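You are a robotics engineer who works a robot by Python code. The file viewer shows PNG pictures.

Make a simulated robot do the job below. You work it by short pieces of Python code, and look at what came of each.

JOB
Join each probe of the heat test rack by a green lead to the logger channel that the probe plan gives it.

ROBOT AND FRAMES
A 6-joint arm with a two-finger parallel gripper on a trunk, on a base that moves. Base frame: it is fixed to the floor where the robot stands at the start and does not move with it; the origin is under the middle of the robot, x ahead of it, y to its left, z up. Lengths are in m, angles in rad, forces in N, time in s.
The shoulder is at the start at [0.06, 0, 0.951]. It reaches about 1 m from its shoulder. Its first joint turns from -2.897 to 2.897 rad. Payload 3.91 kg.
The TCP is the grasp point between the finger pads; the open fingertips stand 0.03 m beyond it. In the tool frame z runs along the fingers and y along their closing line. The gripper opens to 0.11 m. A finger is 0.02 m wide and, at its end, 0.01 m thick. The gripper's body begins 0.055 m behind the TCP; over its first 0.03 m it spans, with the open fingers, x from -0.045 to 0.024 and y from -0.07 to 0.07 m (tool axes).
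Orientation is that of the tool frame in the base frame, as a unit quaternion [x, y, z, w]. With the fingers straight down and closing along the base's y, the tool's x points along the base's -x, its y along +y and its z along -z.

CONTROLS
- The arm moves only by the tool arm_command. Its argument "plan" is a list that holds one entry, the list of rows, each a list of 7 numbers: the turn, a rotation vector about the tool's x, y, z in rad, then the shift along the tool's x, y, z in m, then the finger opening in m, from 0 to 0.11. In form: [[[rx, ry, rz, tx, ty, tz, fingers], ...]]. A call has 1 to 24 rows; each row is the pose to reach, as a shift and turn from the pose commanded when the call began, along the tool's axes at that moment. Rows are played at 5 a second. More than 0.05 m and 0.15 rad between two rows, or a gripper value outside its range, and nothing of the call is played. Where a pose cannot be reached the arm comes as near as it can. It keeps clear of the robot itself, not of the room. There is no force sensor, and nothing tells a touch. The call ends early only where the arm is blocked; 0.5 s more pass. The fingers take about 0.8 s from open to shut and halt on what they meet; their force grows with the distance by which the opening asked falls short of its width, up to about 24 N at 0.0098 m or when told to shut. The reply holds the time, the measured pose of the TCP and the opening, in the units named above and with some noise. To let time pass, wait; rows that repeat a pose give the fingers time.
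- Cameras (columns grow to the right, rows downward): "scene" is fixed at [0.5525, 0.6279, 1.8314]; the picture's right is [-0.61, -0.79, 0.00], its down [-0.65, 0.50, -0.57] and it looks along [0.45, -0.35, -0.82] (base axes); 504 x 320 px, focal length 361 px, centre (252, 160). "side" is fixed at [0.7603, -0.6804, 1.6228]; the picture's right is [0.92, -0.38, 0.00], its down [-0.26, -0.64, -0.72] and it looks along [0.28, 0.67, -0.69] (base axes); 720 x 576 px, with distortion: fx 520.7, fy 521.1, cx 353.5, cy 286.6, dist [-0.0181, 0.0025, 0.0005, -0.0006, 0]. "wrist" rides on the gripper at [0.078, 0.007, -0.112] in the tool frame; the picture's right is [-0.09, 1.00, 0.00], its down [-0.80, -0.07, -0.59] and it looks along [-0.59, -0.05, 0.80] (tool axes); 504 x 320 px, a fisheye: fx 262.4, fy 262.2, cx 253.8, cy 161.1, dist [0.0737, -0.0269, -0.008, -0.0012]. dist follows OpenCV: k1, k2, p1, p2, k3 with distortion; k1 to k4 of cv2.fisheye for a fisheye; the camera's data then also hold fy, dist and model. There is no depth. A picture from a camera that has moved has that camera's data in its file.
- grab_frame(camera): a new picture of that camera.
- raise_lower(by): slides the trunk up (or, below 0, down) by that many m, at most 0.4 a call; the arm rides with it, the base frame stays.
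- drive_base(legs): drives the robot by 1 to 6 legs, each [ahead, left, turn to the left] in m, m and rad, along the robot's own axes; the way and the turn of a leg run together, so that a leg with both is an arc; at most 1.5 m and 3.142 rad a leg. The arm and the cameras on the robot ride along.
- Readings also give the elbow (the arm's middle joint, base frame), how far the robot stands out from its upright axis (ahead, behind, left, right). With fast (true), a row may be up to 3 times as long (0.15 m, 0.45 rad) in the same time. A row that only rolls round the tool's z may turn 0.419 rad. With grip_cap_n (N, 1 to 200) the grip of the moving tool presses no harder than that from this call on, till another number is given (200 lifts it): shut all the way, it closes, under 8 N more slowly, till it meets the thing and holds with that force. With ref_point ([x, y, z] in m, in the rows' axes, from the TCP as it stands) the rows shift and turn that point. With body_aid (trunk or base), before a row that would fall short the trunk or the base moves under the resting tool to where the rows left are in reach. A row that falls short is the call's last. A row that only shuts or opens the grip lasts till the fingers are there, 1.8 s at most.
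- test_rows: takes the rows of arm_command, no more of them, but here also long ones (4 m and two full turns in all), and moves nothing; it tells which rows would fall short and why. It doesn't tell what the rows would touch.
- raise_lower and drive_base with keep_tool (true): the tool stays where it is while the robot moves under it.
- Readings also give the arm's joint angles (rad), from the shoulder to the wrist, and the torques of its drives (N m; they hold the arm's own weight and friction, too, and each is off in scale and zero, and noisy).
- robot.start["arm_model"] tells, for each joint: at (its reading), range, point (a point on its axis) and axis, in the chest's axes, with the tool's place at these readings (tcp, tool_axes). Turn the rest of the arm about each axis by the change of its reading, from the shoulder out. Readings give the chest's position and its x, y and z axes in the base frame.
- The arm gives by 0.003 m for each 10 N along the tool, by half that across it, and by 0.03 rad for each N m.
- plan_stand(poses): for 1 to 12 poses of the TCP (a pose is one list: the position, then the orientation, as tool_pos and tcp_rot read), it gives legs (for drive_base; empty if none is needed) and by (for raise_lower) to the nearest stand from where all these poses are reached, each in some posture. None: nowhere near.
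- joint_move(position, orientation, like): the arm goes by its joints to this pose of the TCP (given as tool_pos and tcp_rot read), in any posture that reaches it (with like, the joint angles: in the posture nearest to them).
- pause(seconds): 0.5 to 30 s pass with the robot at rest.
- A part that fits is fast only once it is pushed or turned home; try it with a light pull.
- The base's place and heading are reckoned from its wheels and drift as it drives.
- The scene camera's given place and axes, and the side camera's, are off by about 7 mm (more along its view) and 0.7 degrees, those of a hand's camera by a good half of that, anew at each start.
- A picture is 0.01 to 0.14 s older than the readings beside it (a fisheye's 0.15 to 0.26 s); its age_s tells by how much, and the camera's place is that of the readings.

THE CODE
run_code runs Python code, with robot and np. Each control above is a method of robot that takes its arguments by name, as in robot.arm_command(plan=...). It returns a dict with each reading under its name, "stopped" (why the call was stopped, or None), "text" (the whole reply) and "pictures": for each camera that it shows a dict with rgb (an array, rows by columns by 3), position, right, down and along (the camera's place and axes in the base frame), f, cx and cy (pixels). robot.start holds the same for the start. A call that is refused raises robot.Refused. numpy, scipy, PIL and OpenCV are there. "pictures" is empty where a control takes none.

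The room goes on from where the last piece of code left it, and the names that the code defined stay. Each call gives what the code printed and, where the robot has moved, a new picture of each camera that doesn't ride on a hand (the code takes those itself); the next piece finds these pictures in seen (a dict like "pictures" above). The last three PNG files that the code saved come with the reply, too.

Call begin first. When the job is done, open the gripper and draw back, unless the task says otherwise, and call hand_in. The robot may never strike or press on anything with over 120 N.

Request:
begin()

```text
The code runs in /workdir/runs/start0.
time_s: 0.0
tool_pos: [0.7185, 0.0118, 1.1558]
tcp_rot: [0.1, 0.995, 0.0, 0.0]
width: 0.1099
joint angles: [-0.117, 0.901, 0.0, 0.241, 0.0, 2.0, 0.316]
joint torques: [-0.24, -19.15, -0.31, -9.93, -1.2, -0.05, -0.06]
elbow: [0.3622, 0.0357, 1.2574]
trunk travel left (down, up): [-0.366, 0.174]
robot x, y, heading: [0.0016, 0.0021, -0.002]
stands out: [0.767, 0.28, 0.28, 0.28]
chest position: [0.0023, 0.0014, 0.9501]
chest axes: [[1.0, 0.0, -0.0019], [0.0, 1.0, -0.0002], [0.0019, 0.0002, 1.0]]
at 0 s; pictures: scene, side
```

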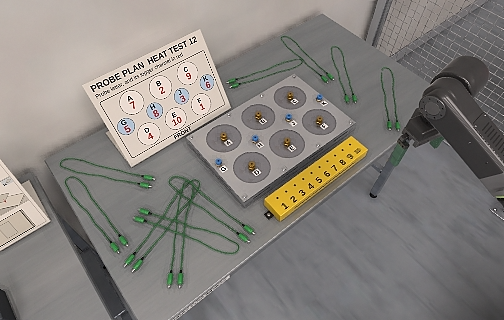

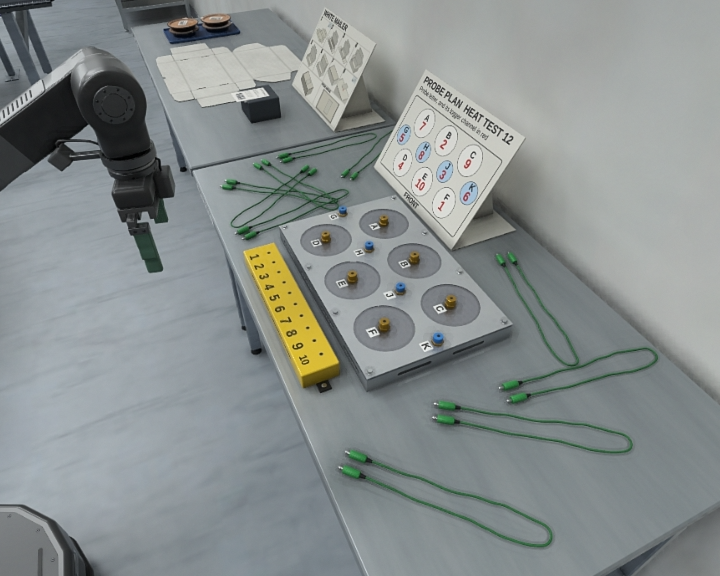

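```python
import cv2, json
from PIL import Image
print({k:(v if k not in('pictures','text') else None) for k,v in robot.start.items()})
for k,p in robot.start['pictures'].items():
    print(k,{a:(b if a!='rgb' else b.shape) for a,b in p.items()})
def save(img,name,s=1,box=None):
    if box is not None:
        x0,y0,x1,y1=box; img=img[y0:y1,x0:x1]
    if s!=1: img=cv2.resize(img,None,fx=s,fy=s,interpolation=cv2.INTER_CUBIC)
    Image.fromarray(img).save(name)
P=robot.start['pictures']
save(P['scene']['rgb'],'a.png',3)
save(P['side']['rgb'],'b.png',3,(200,50,680,570))
w=robot.grab_frame(camera='wrist')
print(w['text']); 
pw=w['pictures']['wrist']; print({a:(b if a!='rgb' else b.shape) for a,b in pw.items()})
save(pw['rgb'],'c.png',2)
```

```text
{'stopped': None, 'text': None, 'time_s': 0.0, 'tool_pos': [0.7185, 0.0118, 1.1558], 'tcp_rot': [0.1, 0.995, 0.0, 0.0], 'width': 0.1099, 'joint angles': [-0.117, 0.901, 0.0, 0.241, 0.0, 2.0, 0.316], 'joint torques': [-0.24, -19.15, -0.31, -9.93, -1.2, -0.05, -0.06], 'elbow': [0.3622, 0.0357, 1.2574], 'trunk travel left (down, up)': [-0.366, 0.174], 'robot x, y, heading': [0.0016, 0.0021, -0.002], 'stands out': [0.767, 0.28, 0.28, 0.28], 'chest position': [0.0023, 0.0014, 0.9501], 'chest axes': [[1.0, 0.0, -0.0019], [0.0, 1.0, -0.0002], [0.0019, 0.0002, 1.0]], 'pictures': None, 'arm_model': {'at': [-0.11624, 0.90024, 0.0, 0.2412, -0.00017, 1.99927, 0.31573], 'range': [[-2.86234, 2.86234], [-1.46608, 2.05949], [0.0, 0.0], [0.03491, 2.6529], [-2.86234, 2.86234], [-2.00713, 2.00713], [-3.00197, 3.00197]], 'point': [[0.0586, -0.0001, -0.1798], [0.0582, -0.0002, 0.0002], [0.1585, 0.0115, 0.0806], [0.3614, 0.0352, 0.3072], [0.4861, 0.0498, 0.3099], [0.7146, 0.011, 0.4123], [0.7148, 0.011, 0.3423]], 'axis': [[0.0019, 0.0002, -1.0], [-0.116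, 0.9932, 0.0], [0.0, 0.0, 0.0], [-0.116, 0.9932, 0.0], [0.9023, 0.1054, 0.418], [-0.1159, 0.9933, -0.0002], [0.0028, 0.0001, -1.0]], 'slides': [False, False, False, False, False, False, False], 'tcp': [0.7151, 0.011, 0.2073], 'tool_axes': [[-0.9801, 0.1983, -0.0027], [0.1983, 0.9801, 0.0006], [0.0028, 0.0001, -1.0]]}}
scene {'position': array([0.5525, 0.6279, 1.8314]), 'right': array([-0.608 , -0.7939,  0.    ]), 'down': array([-0.652 ,  0.4993, -0.5706]), 'along': array([ 0.453 , -0.347 , -0.8212]), 'f': 361.4, 'cx': 252.0, 'cy': 160.0, 'age_s': 0.049, 'rgb': (320, 504, 3)}
wrist {'position': array([0.645 , 0.0352, 1.2675]), 'right': array([ 0.2822,  0.9594, -0.0021]), 'down': array([ 0.772 , -0.2258,  0.5942]), 'along': array([ 0.5695, -0.1693, -0.8043]), 'f': 262.4, 'cx': 253.8, 'cy': 161.1, 'fy': 262.2, 'dist': array([ 0.0737, -0.0269, -0.008 , -0.0012]), 'model': 'fisheye', 'age_s': 0.189, 'rgb': (320, 504, 3)}
side {'position': array([ 0.7603, -0.6804,  1.6228]), 'right': array([ 0.9239, -0.3827,  0.    ]), 'down': array([-0.2641, -0.6375, -0.7238]), 'along': array([ 0.277 ,  0.6686, -0.6901]), 'f': 520.7, 'cx': 353.5, 'cy': 286.6, 'fy': 521.1, 'dist': array([-0.0181,  0.0025,  0.0005, -0.0006,  0.    ]), 'model': 'radial', 'age_s': 0.047, 'rgb': (576, 720, 3)}
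taken
{'position': array([0.645 , 0.0352, 1.2675]), 'right': array([ 0.2822,  0.9594, -0.0021]), 'down': array([ 0.772 , -0.2258,  0.5942]), 'along': array([ 0.5695, -0.1693, -0.8043]), 'f': 262.4, 'cx': 253.8, 'cy': 161.1, 'fy': 262.2, 'dist': array([ 0.0737, -0.0269, -0.008 , -0.0012]), 'model': 'fisheye', 'age_s': 0.189, 'rgb': (320, 504, 3)}
at 0 s; pictures: a.png, b.png, c.png
```

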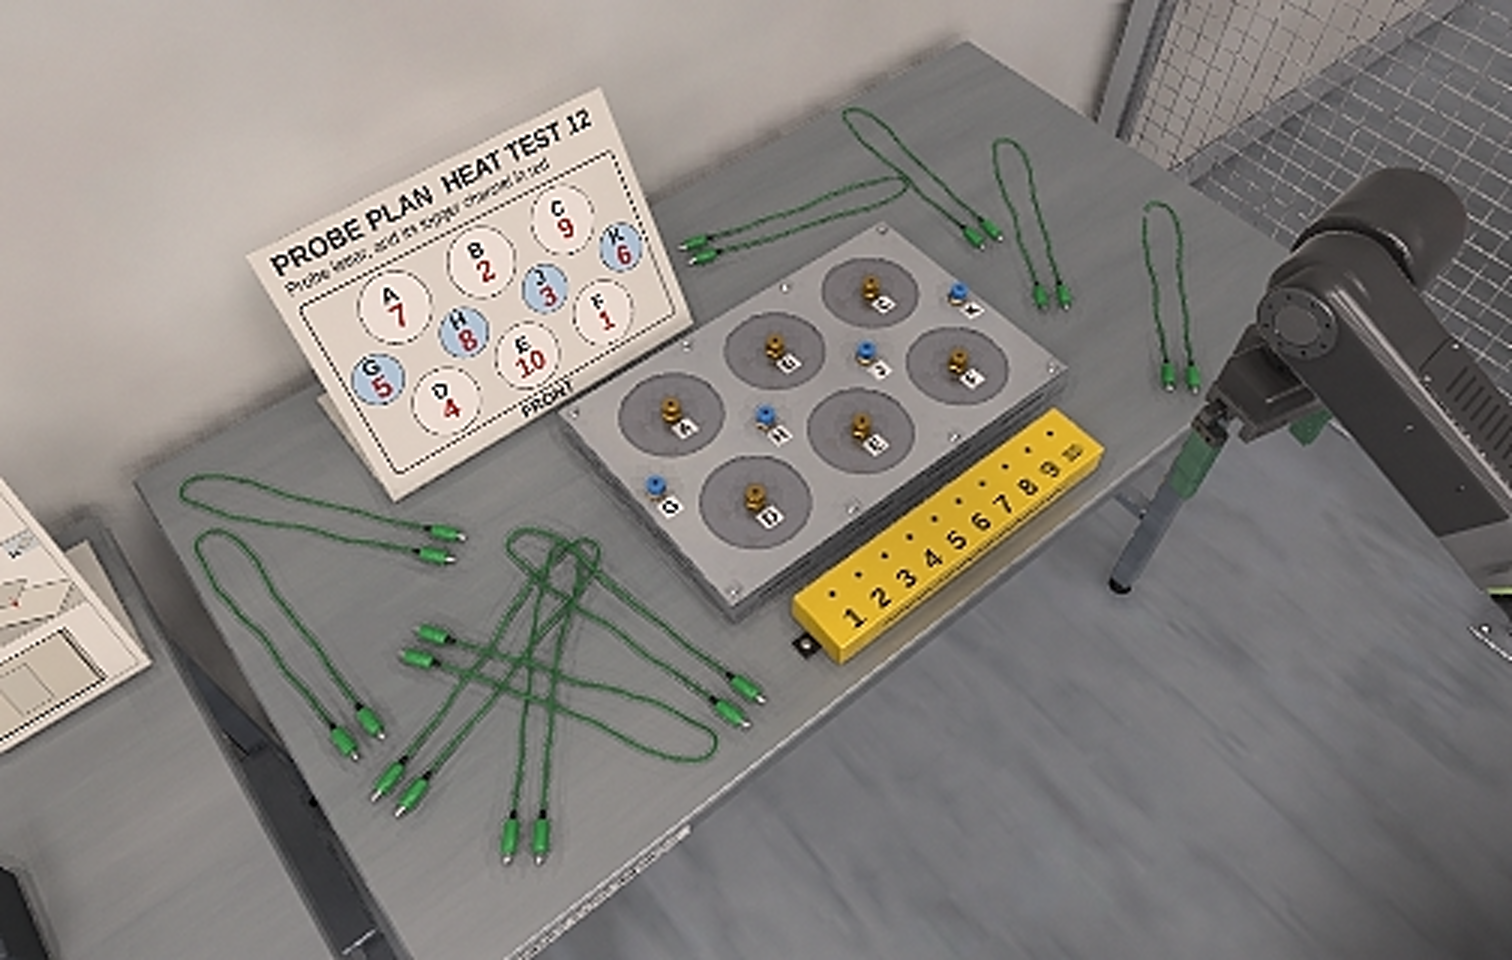

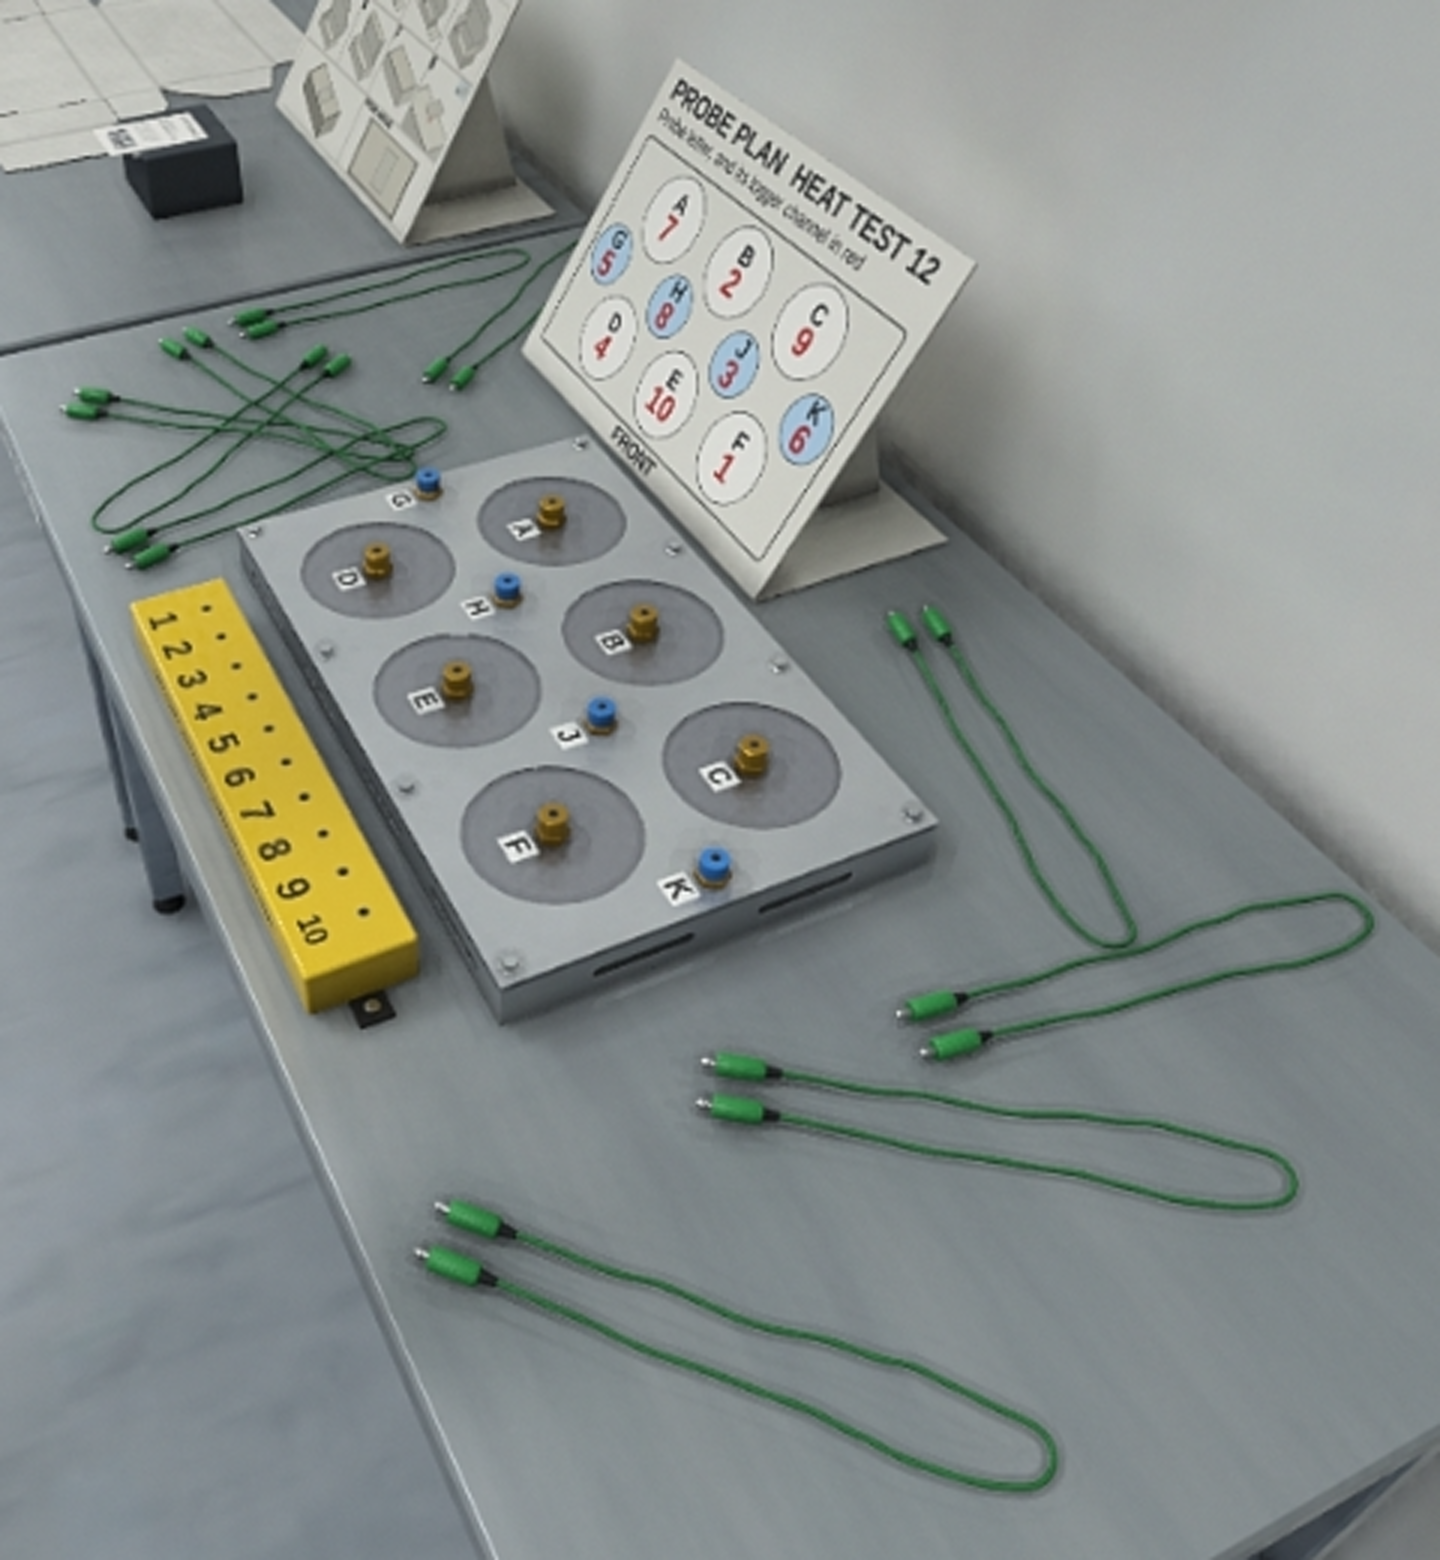

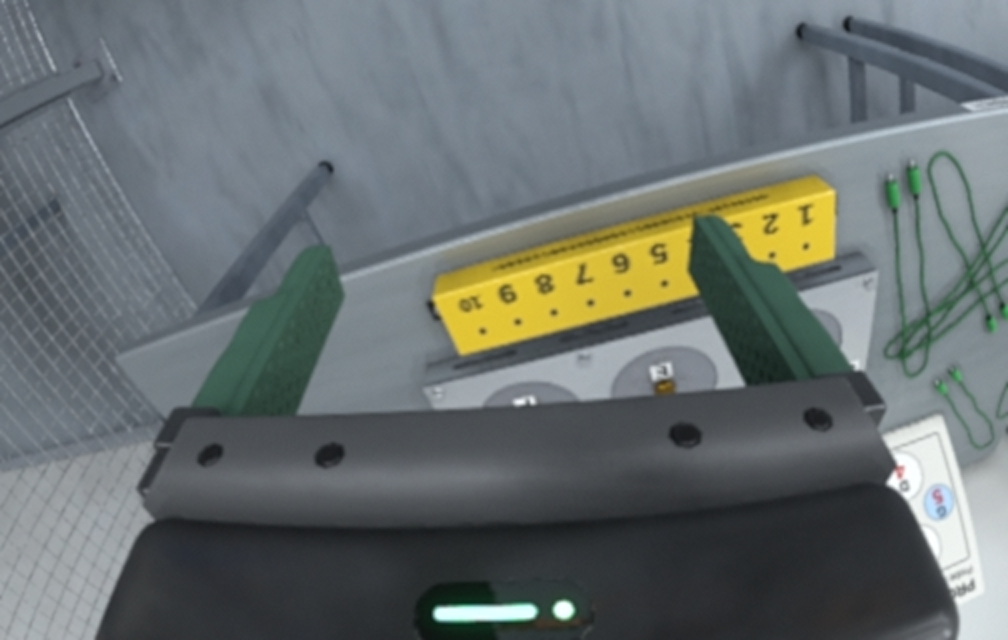

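```python
from scipy.spatial.transform import Rotation as Rot
import time
np.set_printoptions(precision=4,suppress=True,linewidth=160)
def camR(p):
    M=np.array([p['right'],p['down'],p['along']]).T
    u,s,vt=np.linalg.svd(M); return u@vt
def K_(p): return np.array([[p['f'],0,p['cx']],[0,p.get('fy',p['f']),p['cy']],[0,0,1.]])
def ray_c(p,uv):
    uv=np.array(uv,float).reshape(-1,1,2)
    m=p.get('model')
    if m=='fisheye':
        x=(uv[:,0,0]-p['cx'])/p['f']; y=(uv[:,0,1]-p['cy'])/p['fy']
        td=np.hypot(x,y); t=td.copy(); k=p['dist']
        for i in range(12):
            f=t*(1+k[0]*t**2+k[1]*t**4+k[2]*t**6+k[3]*t**8)-td
            df=1+3*k[0]*t**2+5*k[1]*t**4+7*k[2]*t**6+9*k[3]*t**8
            t=t-f/df
        s=np.sin(t)/np.maximum(td,1e-9)
        return np.stack([x*s,y*s,np.cos(t)],1)
    n=cv2.undistortPoints(uv,K_(p),np.array(p['dist']) if m else None).reshape(-1,2)
    d=np.c_[n,np.ones(len(n))]; return d/np.linalg.norm(d,axis=1)[:,None]
def ray(p,uv):
    return (ray_c(p,uv)@camR(p).T)
def proj_c(p,Xc):
    Xc=np.array(Xc,float).reshape(-1,3); m=p.get('model')
    if m=='fisheye':
        r=np.hypot(Xc[:,0],Xc[:,1]); t=np.arctan2(r,Xc[:,2]); k=p['dist']
        td=t*(1+k[0]*t**2+k[1]*t**4+k[2]*t**6+k[3]*t**8)
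        s=td/np.maximum(r,1e-12)
        return np.stack([p['cx']+p['f']*Xc[:,0]*s,p['cy']+p['fy']*Xc[:,1]*s],1)
    return cv2.projectPoints(Xc,np.zeros(3),np.zeros(3),K_(p),np.array(p['dist']) if m else None)[0].reshape(-1,2)
def proj(p,X):
    return proj_c(p,(np.array(X,float).reshape(-1,3)-p['position'])@camR(p))
def tri(obs):
    A=np.zeros((3,3));b=np.zeros(3);L=[]
    for p,uv in obs:
        d=ray(p,uv)[0]; M=np.eye(3)-np.outer(d,d); A+=M; b+=M@p['position']; L.append((M,p['position']))
    X=np.linalg.solve(A,b); return X,[np.linalg.norm(M@(X-o)) for M,o in L]
def onz(p,uv,z):
    d=ray(p,uv); t=(z-p['position'][2])/d[:,2]; return (p['position']+d*t[:,None]).squeeze()
S0=P['scene'];D0=P['side']
sc=lambda u,v:((u+.5)/3-.5,(v+.5)/3-.5)
sd=lambda u,v:((u+.5)/3-.5+200,(v+.5)/3-.5+50)
pts={'A':((672,403),(551,502)),'B':((775,341),(644,613)),'C':((871,282),(753,746)),'D':((756,491),(377,551)),'E':((862,420),(456,670)),'F':((959,354),(553,812)),
'G':((656,482),(428,475)),'H':((766,411),(507,580)),'J':((867,348),(602,707)),'K':((960,289),(715,858)),
'1':((833,594),(206,608)),'2':((859,574),(221,637)),'5':((934,519),(268,729)),'9':((1028,450),(343,872)),'10':((1050,433),(363,912)),
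'racktopFR':((1068,368),(499,992)),'racktopBR':((885,222),(936,826)),'cardFR':((692,324),(757,598)),'cardTR':((599,88),(977,264)),'cardTL':((248,256),(677,60)),'cardFL':((395,500),(522,352)),
'p1a':((1193,376),(452,1266)),'p1b':((1169,376),(474,1219)),'p2a':((1063,295),(736,1109)),'p2b':((1040,296),(740,1067)),'p3a':((991,229),(955,1044)),'p3b':((973,236),(932,1004)),'p4a':((694,243),(936,622)),'p4b':((703,256),(902,628)),
'p5a':((745,688),(151,554)),'p5b':((731,712),(131,541)),'p6a':((541,836),(82,410)),'p6b':((511,836),(94,396)),'p7a':((413,794),(174,348)),'p7b':((388,779),(197,337)),'p8a':((418,657),(314,355)),'p8b':((432,634),(337,365)),
'p9a':((370,720),(261,329)),'p9b':((344,741),(248,317)),'p10a':((435,555),(435,369)),'p10b':((446,533),(462,376))}
T0={}
for k,(a,b) in pts.items():
    X,e=tri([(S0,sc(*a)),(D0,sd(*b))]); T0[k]=X; print(k,X,np.round(e,4))
for uv in [(505,958),(1130,445),(136,484),(967,40),(1290,250),(400,958)]:
    print(uv,onz(S0,sc(*uv),T0['p1a'][2]-0.007))
print(robot.start['text'])
```

```text
A [1.219  0.237  0.8798] [0.0011 0.0011]
B [1.2244 0.0865 0.8781] [0.0003 0.0003]
C [ 1.2283 -0.0661  0.8787] [0.0006 0.0006]
D [1.0685 0.2335 0.877 ] [0.0007 0.0007]
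E [1.0724 0.0819 0.8779] [0.0006 0.0006]
F [ 1.0772 -0.0702  0.8796] [0.0002 0.0002]
G [1.1422 0.3117 0.8779] [0.0008 0.0008]
H [1.1463 0.1598 0.8793] [0.0009 0.0009]
J [1.1507 0.0076 0.878 ] [0. 0.]
K [ 1.1543 -0.1446  0.879 ] [0.0005 0.0005]
1 [0.9309 0.2403 0.8578] [0.0001 0.0001]
2 [0.9325 0.2039 0.8575] [0.0004 0.0004]
5 [0.9354 0.0963 0.8573] [0.0003 0.0003]
9 [ 0.9395 -0.0488  0.8583] [0.0005 0.0005]
10 [ 0.9404 -0.085   0.8592] [0. 0.]
racktopFR [ 0.995  -0.1727  0.8583] [0.0002 0.0002]
racktopBR [ 1.3115 -0.1639  0.8628] [0.0003 0.0003]
cardFR [1.3482 0.1217 0.8259] [0.0006 0.0006]
cardTR [1.4957 0.1278 1.0856] [0.0008 0.0008]
cardTL [1.4775 0.5454 1.0855] [0.0015 0.0015]
cardFL [1.3308 0.5394 0.8255] [0.0014 0.0014]
p1a [ 0.9087 -0.3081  0.8282] [0.0004 0.0004]
p1b [ 0.9289 -0.2869  0.8265] [0.0022 0.0022]
p2a [ 1.0979 -0.2824  0.8289] [0.0003 0.0003]
p2b [ 1.1146 -0.258   0.8285] [0.0002 0.0002]
p3a [ 1.2414 -0.2947  0.8302] [0.0005 0.0005]
p3b [ 1.2453 -0.2652  0.831 ] [0.0003 0.0003]
p4a [1.4602 0.0379 0.8309] [0.0001 0.0001]
p4b [1.4325 0.0427 0.8305] [0.0007 0.0007]
p5a [0.9152 0.3651 0.8247] [0.0001 0.0001]
p5b [0.9042 0.3909 0.823 ] [0.0001 0.0001]
p6a [0.9111 0.6025 0.8249] [0.0014 0.0014]
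p6b [0.9277 0.6244 0.8237] [0.002 0.002]
p7a [1.0186 0.6779 0.8246] [0.0011 0.0011]
p7b [1.0456 0.69   0.8246] [0.0016 0.0016]
p8a [1.1406 0.6084 0.8276] [0.0018 0.0018]
p8b [1.156  0.5849 0.8261] [0.0018 0.0018]
p9a [1.1084 0.677  0.8269] [0.0021 0.0021]
p9b [1.104  0.7065 0.826 ] [0.0025 0.0025]
p10a [1.2383 0.538  0.8283] [0.0009 0.0009]
p10b [1.2565 0.5153 0.8287] [0.0004 0.0004]
(505, 958) [0.8422 0.6818 0.8212]
(1130, 445) [ 0.8868 -0.1738  0.8212]
(136, 484) [1.534  0.7619 0.8212]
(967, 40) [ 1.5821 -0.579   0.8212]
(1290, 250) [ 0.9756 -0.5902  0.8212]
(400, 958) [0.8976 0.7543 0.8212]
time_s: 0.0
tool_pos: [0.7185, 0.0118, 1.1558]
tcp_rot: [0.1, 0.995, 0.0, 0.0]
width: 0.1099
joint angles: [-0.117, 0.901, 0.0, 0.241, 0.0, 2.0, 0.316]
joint torques: [-0.24, -19.15, -0.31, -9.93, -1.2, -0.05, -0.06]
elbow: [0.3622, 0.0357, 1.2574]
trunk travel left (down, up): [-0.366, 0.174]
robot x, y, heading: [0.0016, 0.0021, -0.002]
stands out: [0.767, 0.28, 0.28, 0.28]
chest position: [0.0023, 0.0014, 0.9501]
chest axes: [[1.0, 0.0, -0.0019], [0.0, 1.0, -0.0002], [0.0019, 0.0002, 1.0]]
at 0 s; pictures: none, as the robot has not moved
```

```python
AM=robot.start['arm_model']
JI=[0,1,3,4,5,6]
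q_at=np.array(AM['at'])[JI]; q_lo=np.array(AM['range'])[JI,0]; q_hi=np.array(AM['range'])[JI,1]
JP=np.array(AM['point'])[JI]; JA=np.array(AM['axis'])[JI]; JA/=np.linalg.norm(JA,axis=1)[:,None]
def orth(M):
    u,s,vt=np.linalg.svd(M); return u@vt
TCP0=np.array(AM['tcp']); RT0=orth(np.array(AM['tool_axes']).T)
def rodr(a,t):
    K=np.array([[0,-a[2],a[1]],[a[2],0,-a[0]],[-a[1],a[0],0]]); return np.eye(3)+np.sin(t)*K+(1-np.cos(t))*K@K
def fk(q,full=False):
    R=np.eye(3);t=np.zeros(3);ps=[];ax=[]
    for i in range(6):
        ps.append(R@JP[i]+t); ax.append(R@JA[i])
        Ri=rodr(JA[i],q[i]-q_at[i]); t=t+R@(JP[i]-Ri@JP[i]); R=R@Ri
    if full: return R@TCP0+t,R@RT0,np.array(ps),np.array(ax)
    return R@TCP0+t,R@RT0
def rv(R): return cv2.Rodrigues(np.ascontiguousarray(R))[0].ravel()
def ik(p,R,q0,n=40,lim=True):
    q=np.array(q0,float)
    for i in range(n):
        x,Rx,ps,ax=fk(q,True)
        e=np.r_[p-x,0.3*rv(R@Rx.T)]
        if np.linalg.norm(e)<2e-5: break
        J=np.r_[np.cross(ax,x-ps).T,0.3*ax.T]
        dq=J.T@np.linalg.solve(J@J.T+(1e-6+0.02*e@e)*np.eye(6),e)
        m=np.abs(dq).max()
        if m>0.5: dq*=0.5/m
        q=q+dq
        if lim: q=np.clip(q,q_lo,q_hi)
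    return q,np.linalg.norm(e)
rs=[robot.pause(seconds=0.5) for i in range(6)]
for r in rs: print(r['time_s'],r['tool_pos'],r['tcp_rot'],r['width'],r['joint angles'],r['joint torques'],r['chest position'],r['robot x, y, heading'])
print(rs[-1]['text']); print(rs[-1].keys())
w=robot.grab_frame(camera='wrist'); print(w.keys(), w['pictures']['wrist']['position'])
print([m for m in dir(robot) if not m.startswith('_')])
```

```text
0.5 [0.7184, 0.0118, 1.156] [0.1, 0.995, 0.0, -0.001] 0.1099 [-0.117, 0.901, 0.0, 0.239, 0.0, 2.002, 0.316] [-0.42, -18.89, -0.23, -10.08, -1.18, -0.06, -0.06] [0.0023, 0.0014, 0.9501] [0.0016, 0.0021, -0.002]
1.0 [0.7184, 0.0118, 1.156] [0.1, 0.995, 0.0, -0.001] 0.1099 [-0.117, 0.901, 0.0, 0.239, 0.0, 2.002, 0.316] [-0.56, -19.07, -0.17, -9.78, -1.21, -0.06, -0.08] [0.0023, 0.0014, 0.9501] [0.0016, 0.0021, -0.002]
1.5 [0.7184, 0.0118, 1.156] [0.1, 0.995, 0.0, -0.001] 0.1099 [-0.117, 0.901, 0.0, 0.239, 0.0, 2.002, 0.316] [-0.22, -19.26, -0.27, -9.68, -1.23, -0.07, -0.04] [0.0023, 0.0014, 0.9501] [0.0016, 0.0021, -0.002]
2.0 [0.7184, 0.0118, 1.156] [0.1, 0.995, 0.0, -0.001] 0.1099 [-0.117, 0.901, 0.0, 0.239, 0.0, 2.002, 0.316] [-0.26, -19.06, -0.11, -9.71, -1.2, -0.09, -0.05] [0.0023, 0.0014, 0.9501] [0.0016, 0.0021, -0.002]
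2.5 [0.7184, 0.0118, 1.156] [0.1, 0.995, 0.0, -0.001] 0.1099 [-0.117, 0.901, 0.0, 0.239, 0.0, 2.002, 0.316] [-0.33, -19.2, -0.36, -9.8, -1.18, -0.02, -0.06] [0.0023, 0.0014, 0.9501] [0.0016, 0.0021, -0.002]
3.1 [0.7184, 0.0118, 1.156] [0.1, 0.995, 0.0, -0.001] 0.1099 [-0.117, 0.901, 0.0, 0.239, 0.0, 2.002, 0.316] [-0.34, -19.14, 0.0, -9.66, -1.21, -0.1, -0.03] [0.0023, 0.0014, 0.9501] [0.0016, 0.0021, -0.002]
time_s: 3.1
tool_pos: [0.7184, 0.0118, 1.156]
tcp_rot: [0.1, 0.995, 0.0, -0.001]
width: 0.1099
joint angles: [-0.117, 0.901, 0.0, 0.239, 0.0, 2.002, 0.316]
joint torques: [-0.34, -19.14, 0.0, -9.66, -1.21, -0.1, -0.03]
elbow: [0.3636, 0.0343, 1.2577]
trunk travel left (down, up): [-0.366, 0.174]
robot x, y, heading: [0.0016, 0.0021, -0.002]
stands out: [0.767, 0.28, 0.28, 0.28]
chest position: [0.0023, 0.0014, 0.9501]
chest axes: [[1.0, 0.0, -0.0019], [0.0, 1.0, -0.0002], [0.0019, 0.0002, 1.0]]
dict_keys(['stopped', 'text', 'time_s', 'tool_pos', 'tcp_rot', 'width', 'joint angles', 'joint torques', 'elbow', 'trunk travel left (down, up)', 'robot x, y, heading', 'stands out', 'chest position', 'chest axes', 'pictures'])
dict_keys(['stopped', 'text', 'taken', 'pictures']) [0.645  0.0353 1.2678]
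['Refused', 'start']
at 3 s; pictures: scene, side
```

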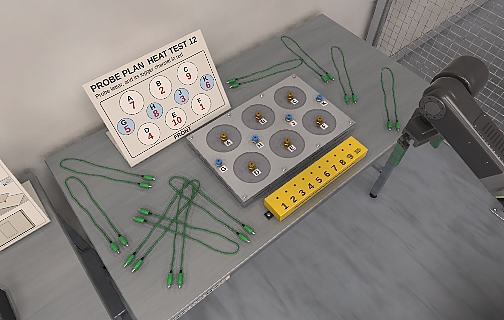

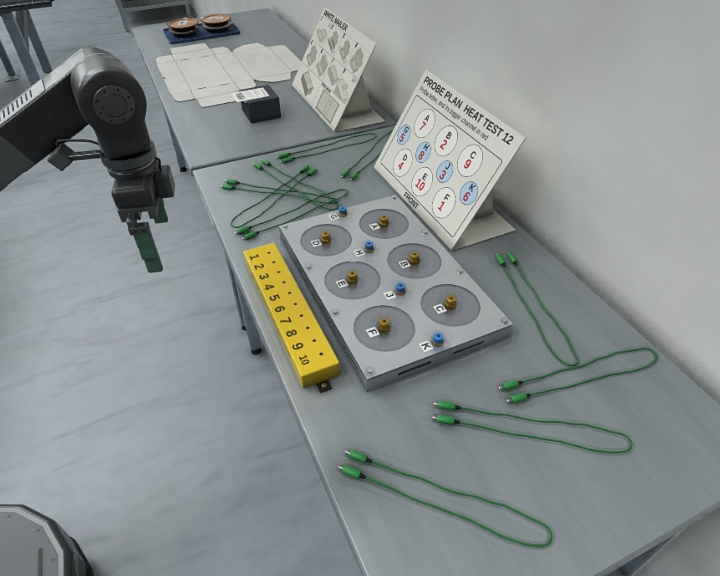

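```python
ST={'r':rs[-1],'w':0.11}
LOG=[]
def upd(r):
    if 'tool_pos' in r: ST['r']=r; LOG.append({k:v for k,v in r.items() if k not in('pictures','text')})
    if r.get('stopped'): print('STOPPED:',r['stopped'])
    return r
def pose():
    r=ST['r']; return np.array(r['tool_pos']),Rot.from_quat(r['tcp_rot']).as_matrix()
def qnow(): return np.array(ST['r']['joint angles'])[JI]
def chest():
    r=ST['r']; return np.array(r['chest position']),orth(np.array(r['chest axes']).T)
def show():
    r=ST['r']; print('t',r['time_s'],'pos',r['tool_pos'],'rot',r['tcp_rot'],'w',r['width'],'q',qnow(),'base',r['robot x, y, heading'],'chest',r['chest position'])
def grab(c='wrist'):
    p=robot.grab_frame(camera=c)['pictures'][c]; p=dict(p); p['tool']=pose(); p['st']=LOG[-1] if LOG else None; return p
def rows_to(wps,w,ds=0.04,dr=0.13):
    p0,R0=pose(); rows=[]; pa,Ra=p0,R0
    for pb,Rb in wps:
        d=rv(Ra.T@Rb); n=max(1,int(np.ceil(max(np.linalg.norm(pb-pa)/ds,np.linalg.norm(d)/dr))))
        for i in range(1,n+1):
            s=i/n; rows.append((pa+(pb-pa)*s,Ra@Rot.from_rotvec(d*s).as_matrix()))
        pa,Ra=np.array(pb,float),Rb
    return rows
def play(rows,w=None,**kw):
    if w is None: w=ST['w']
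    ST['w']=w
    p0,R0=pose()
    for k in range(0,len(rows),24):
        ch=rows[k:k+24]
        plan=[[*map(float,Rot.from_matrix(R0.T@R).as_rotvec()),*map(float,R0.T@(p-p0)),float(w)] for p,R in ch]
        r=upd(robot.arm_command(plan=[plan],**kw))
        if r.get('stopped'): print(r['text']); return False
        p0,R0=ch[-1]
    return True
def move(p,R=None,w=None,ds=0.04,dr=0.13,**kw):
    if R is None: R=pose()[1]
    return play(rows_to([(np.array(p,float),R)],w,ds,dr),w,**kw)
def grip(w,**kw):
    ST['w']=w; return upd(robot.arm_command(plan=[[[0,0,0,0,0,0,float(w)]]],**kw))
def Rtool(head,pitch):
    # head: heading of the forward direction; pitch: 0 = straight down, + = fingers lean forward; camera on the rear side
    f=np.array([np.cos(head),np.sin(head),0]); up=np.array([0,0,1.])
    z=np.sin(pitch)*f-np.cos(pitch)*up; x=-np.cos(pitch)*f-np.sin(pitch)*up
    return np.array([x,np.cross(z,x),z]).T
upd(robot.raise_lower(by=0.08)); show()
r=upd(robot.drive_base(legs=[[0.40,0.05,0.0]])); print(r['text'])
save(grab()['rgb'],'c.png',2)
```

```text
t 4.6 pos [0.72, 0.0118, 1.2344] rot [0.1, 0.995, 0.0, -0.001] w 0.1099 q [-0.115  0.901  0.241  0.     2.     0.316] base [0.0016, 0.0021, -0.002] chest [0.0012, -0.0004, 1.0316]
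time_s: 7.2
tool_pos: [1.1299, 0.0497, 1.2356]
tcp_rot: [0.105, 0.994, 0.0, -0.001]
width: 0.1099
joint angles: [-0.117, 0.897, 0.0, 0.244, 0.0, 1.998, 0.316]
joint torques: [0.13, -18.23, -0.1, -9.76, -1.12, -0.04, -0.07]
elbow: [0.7766, 0.0781, 1.3362]
trunk travel left (down, up): [-0.446, 0.094]
robot x, y, heading: [0.4112, 0.0477, -0.01]
stands out: [0.765, 0.28, 0.28, 0.28]
chest position: [0.4141, 0.0479, 1.0313]
chest axes: [[0.9999, -0.0123, -0.0013], [0.0123, 0.9999, -0.0001], [0.0013, 0.0001, 1.0]]
at 7 s; pictures: scene, side, c.png
```

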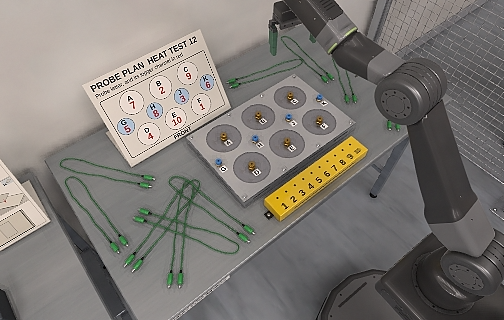

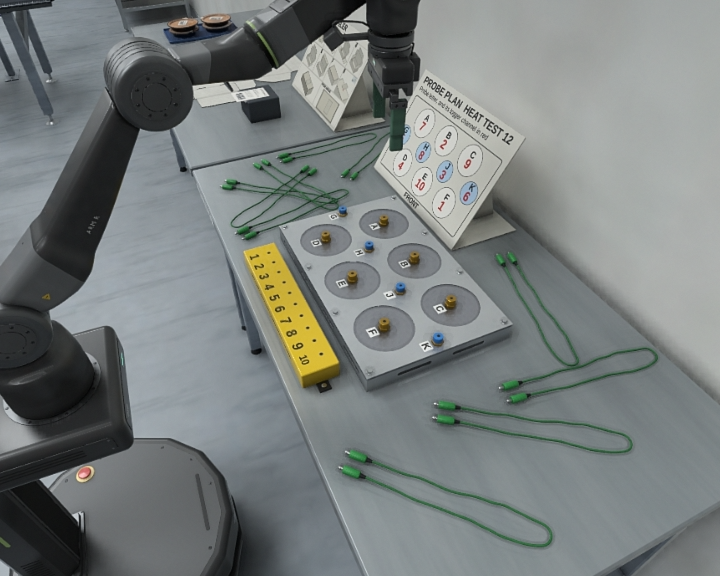

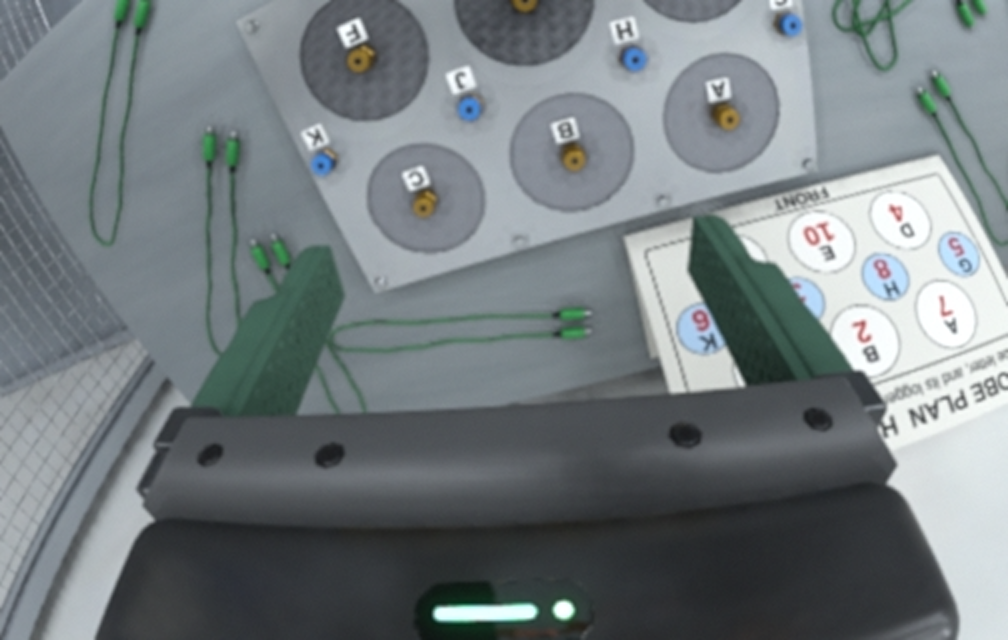

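```python
def to_chest(p,R,ch=None):
    c,Rc=ch if ch is not None else chest(); return Rc.T@(p-c),Rc.T@R
def follow(rows,q0=None,ch=None):
    q=qnow() if q0 is None else np.array(q0); Q=[];err=0;jump=0
    for p,R in rows:
        q2,e=ik(*to_chest(p,R,ch),q); err=max(err,e); jump=max(jump,np.abs(q2-q).max()); q=q2; Q.append(q)
    Q=np.array(Q); marg=min((Q-q_lo).min(),(q_hi-Q).min())
    return Q,err,jump,marg
def go(wps,w=None,ds=0.04,dr=0.13,force=False,**kw):
    rows=rows_to([(np.array(p,float),R) for p,R in wps],w,ds,dr)
    Q,err,jump,marg=follow(rows)
    if (err>2e-3 or jump>0.6) and not force:
        raise RuntimeError(f'path not ok err {err:.4f} jump {jump:.2f} marg {marg:.2f} q {Q[-1]}')
    return play(rows,w,**kw)
CAMP=np.array([0.078,0.007,-0.112])
def look_pose(X,head,pitch,dist=0.2,el=0.5):
    # put X on the camera ray that makes angle el with tool z (toward -x)
    R=Rtool(head,pitch); d=np.array([-np.sin(el),0,np.cos(el)])
    return np.array(X)-R@(CAMP+dist*d),R
CAL=[]
D=np.deg2rad
for X,h,pt,ds_ in [((1.15,0.08,0.878),0,0,0.30),((1.07,0.08,0.878),0,20,0.28),((1.07,0.2,0.878),30,20,0.26),((1.07,-0.04,0.878),-30,20,0.26)]:
    p,R=look_pose(X,D(h),D(pt),ds_,0.42)
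    go([(p,R)]); upd(robot.pause(seconds=0.5)); print(p,pose()[0]); CAL.append(grab())
def mosaic(ims,cols=2,s=1.5):
    ims=[cv2.resize(i,None,fx=s,fy=s,interpolation=cv2.INTER_CUBIC) for i in ims]
    while len(ims)%cols: ims.append(ims[0]*0)
    return np.vstack([np.hstack(ims[i:i+cols]) for i in range(0,len(ims),cols)])
save(mosaic([c['rgb'] for c in CAL]),'a.png'); show()
```

```text
[1.1057 0.073  1.0399] [1.1089 0.0754 1.0401]
[0.9869 0.073  1.0006] [0.9838 0.07   1.0003]
[1.0136 0.1593 0.9863] [1.0145 0.1607 0.9848]
[ 1.0066 -0.0115  0.9863] [ 1.0068 -0.0131  0.9885]
t 16.4 pos [1.0068, -0.0131, 0.9885] rot [0.251, 0.952, -0.044, 0.168] w 0.1099 q [-0.091  0.583  1.618 -0.312  0.67   0.812] base [0.4112, 0.0478, -0.01] chest [0.4139, 0.0478, 1.0313]
at 16 s; pictures: scene, side, a.png
```

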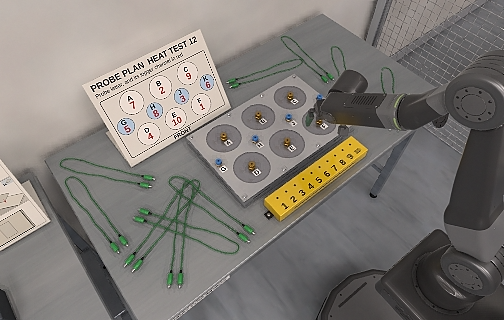

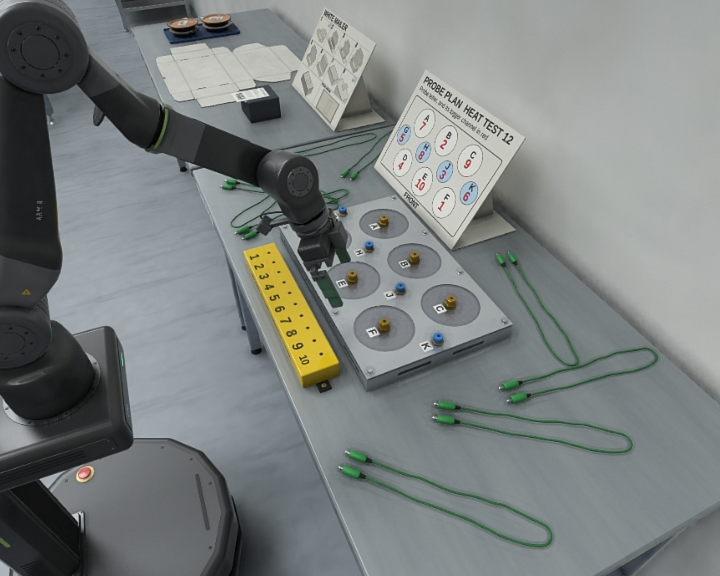

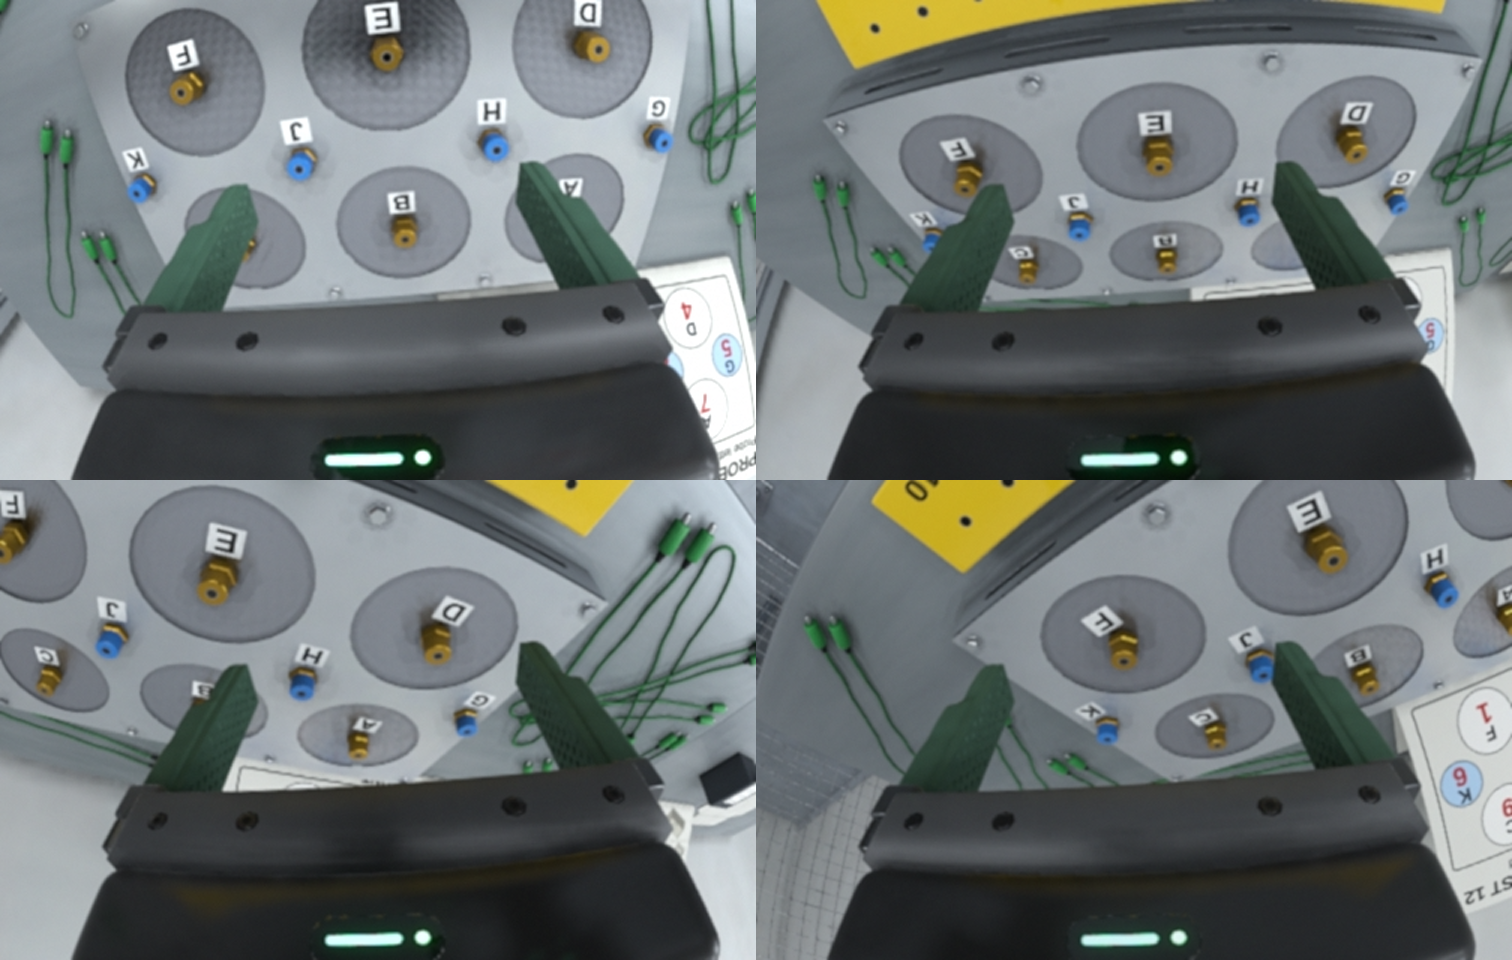

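```python
def tipz(p,R):
    pts=np.array([[sx*0.01,sy*0.065,0.03] for sx in(-1,1) for sy in (-1,1)])
    return (p+pts@R.T)[:,2].min()
views=[((0.94,-0.02,0.858),-20,25,0.25),((0.94,0.08,0.858),0,30,0.24),((0.94,0.18,0.858),20,25,0.25),((0.96,0.16,0.858),60,5,0.27),((0.98,0.1,0.858),90,0,0.29),((0.95,0.08,0.858),0,-20,0.25),
((0.96,0.0,0.858),-60,5,0.27),((1.0,0.03,0.858),-90,0,0.29),((1.13,-0.04,0.878),-50,-10,0.25),((1.15,-0.06,0.878),0,-15,0.24),((1.17,0.08,0.878),0,-15,0.24),((1.15,0.22,0.878),10,-15,0.24),((1.12,0.2,0.878),55,-5,0.25),((1.14,0.1,0.878),0,30,0.25)]
for X,h,pt,ds_ in views:
    p,R=look_pose(X,D(h),D(pt),ds_,0.42)
    try:
        assert tipz(p,R)>0.92,tipz(p,R)
        go([(p,R)]); upd(robot.pause(seconds=0.5)); print(h,pt,p,pose()[0],qnow(),tipz(p,R)); CAL.append(grab())
    except Exception as e: print('skip',X,h,pt,e)
save(mosaic([c['rgb'] for c in CAL[4:]],3,1),'a.png'); show()
```

```text
-20 25 [ 0.871  -0.0024  0.9533] [ 0.8728 -0.0006  0.9526] [-0.087  0.415  2.176 -0.895  0.232  1.278] 0.9218454867850263
skip (0.94, 0.08, 0.858) 0 30 0.9098751106694786
20 25 [0.8758 0.1492 0.9533] [0.8744 0.1506 0.9526] [-0.438  0.412  2.053 -0.143  0.241  0.208] 0.9218454867850263
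60 5 [0.9442 0.1187 0.9892] [0.9454 0.1169 0.989 ] [-0.265  0.543  1.562  0.082  0.977 -0.841] 0.9584673813182798
90 0 [0.987  0.0597 1.0108] [0.9858 0.0587 1.0129] [-0.162  0.604  1.4   -0.002  1.141 -1.417] 0.9807957926905693
0 -20 [0.9673 0.073  0.9754] [0.9675 0.0752 0.9739] [-0.175  0.763  1.269  0.059  1.449  0.14 ] 0.9438371822184108
-60 5 [0.9321 0.0343 0.9892] [0.932  0.0332 0.9911] [-0.161  0.518  1.637 -0.099  0.962  1.251] 0.9584673813182798
-90 0 [0.993  0.0703 1.0108] [0.9943 0.0703 1.0093] [-0.182  0.62   1.379  0.     1.141  1.74 ] 0.9807957926905693
-50 -10 [ 1.1225 -0.0419  0.9967] [ 1.1235 -0.0403  0.9986] [0.063 0.981 0.737 0.126 1.543 0.792] 0.9653822412395013
0 -15 [ 1.1585 -0.067   0.9866] [ 1.1576 -0.0682  0.9862] [ 0.052  1.196  0.377 -0.023  1.833 -0.073] 0.9550654231550566
0 -15 [1.1785 0.073  0.9866] [1.1796 0.074  0.9865] [-0.134  1.244  0.262  0.031  1.887  0.124] 0.9550654231550566
10 -15 [1.1596 0.2146 0.9866] [1.1592 0.2141 0.9866] [-0.333  1.243  0.269  0.038  1.888  0.157] 0.9550654231550566
55 -5 [1.1179 0.1848 0.9959] [1.1165 0.1839 0.9961] [-0.335  0.955  0.819 -0.054  1.436 -0.627] 0.9651589041028933
0 30 [1.0611 0.093  0.9667] [1.0601 0.0927 0.9678] [-0.236  0.665  1.604 -0.298  0.375  0.476] 0.9357438905864315
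t 48.2 pos [1.0601, 0.0927, 0.9678] rot [0.002, 0.966, 0.002, 0.258] w 0.1099 q [-0.236  0.665  1.604 -0.298  0.375  0.476] base [0.4112, 0.0478, -0.01] chest [0.4147, 0.0482, 1.0317]
at 48 s; pictures: scene, side, a.png
```

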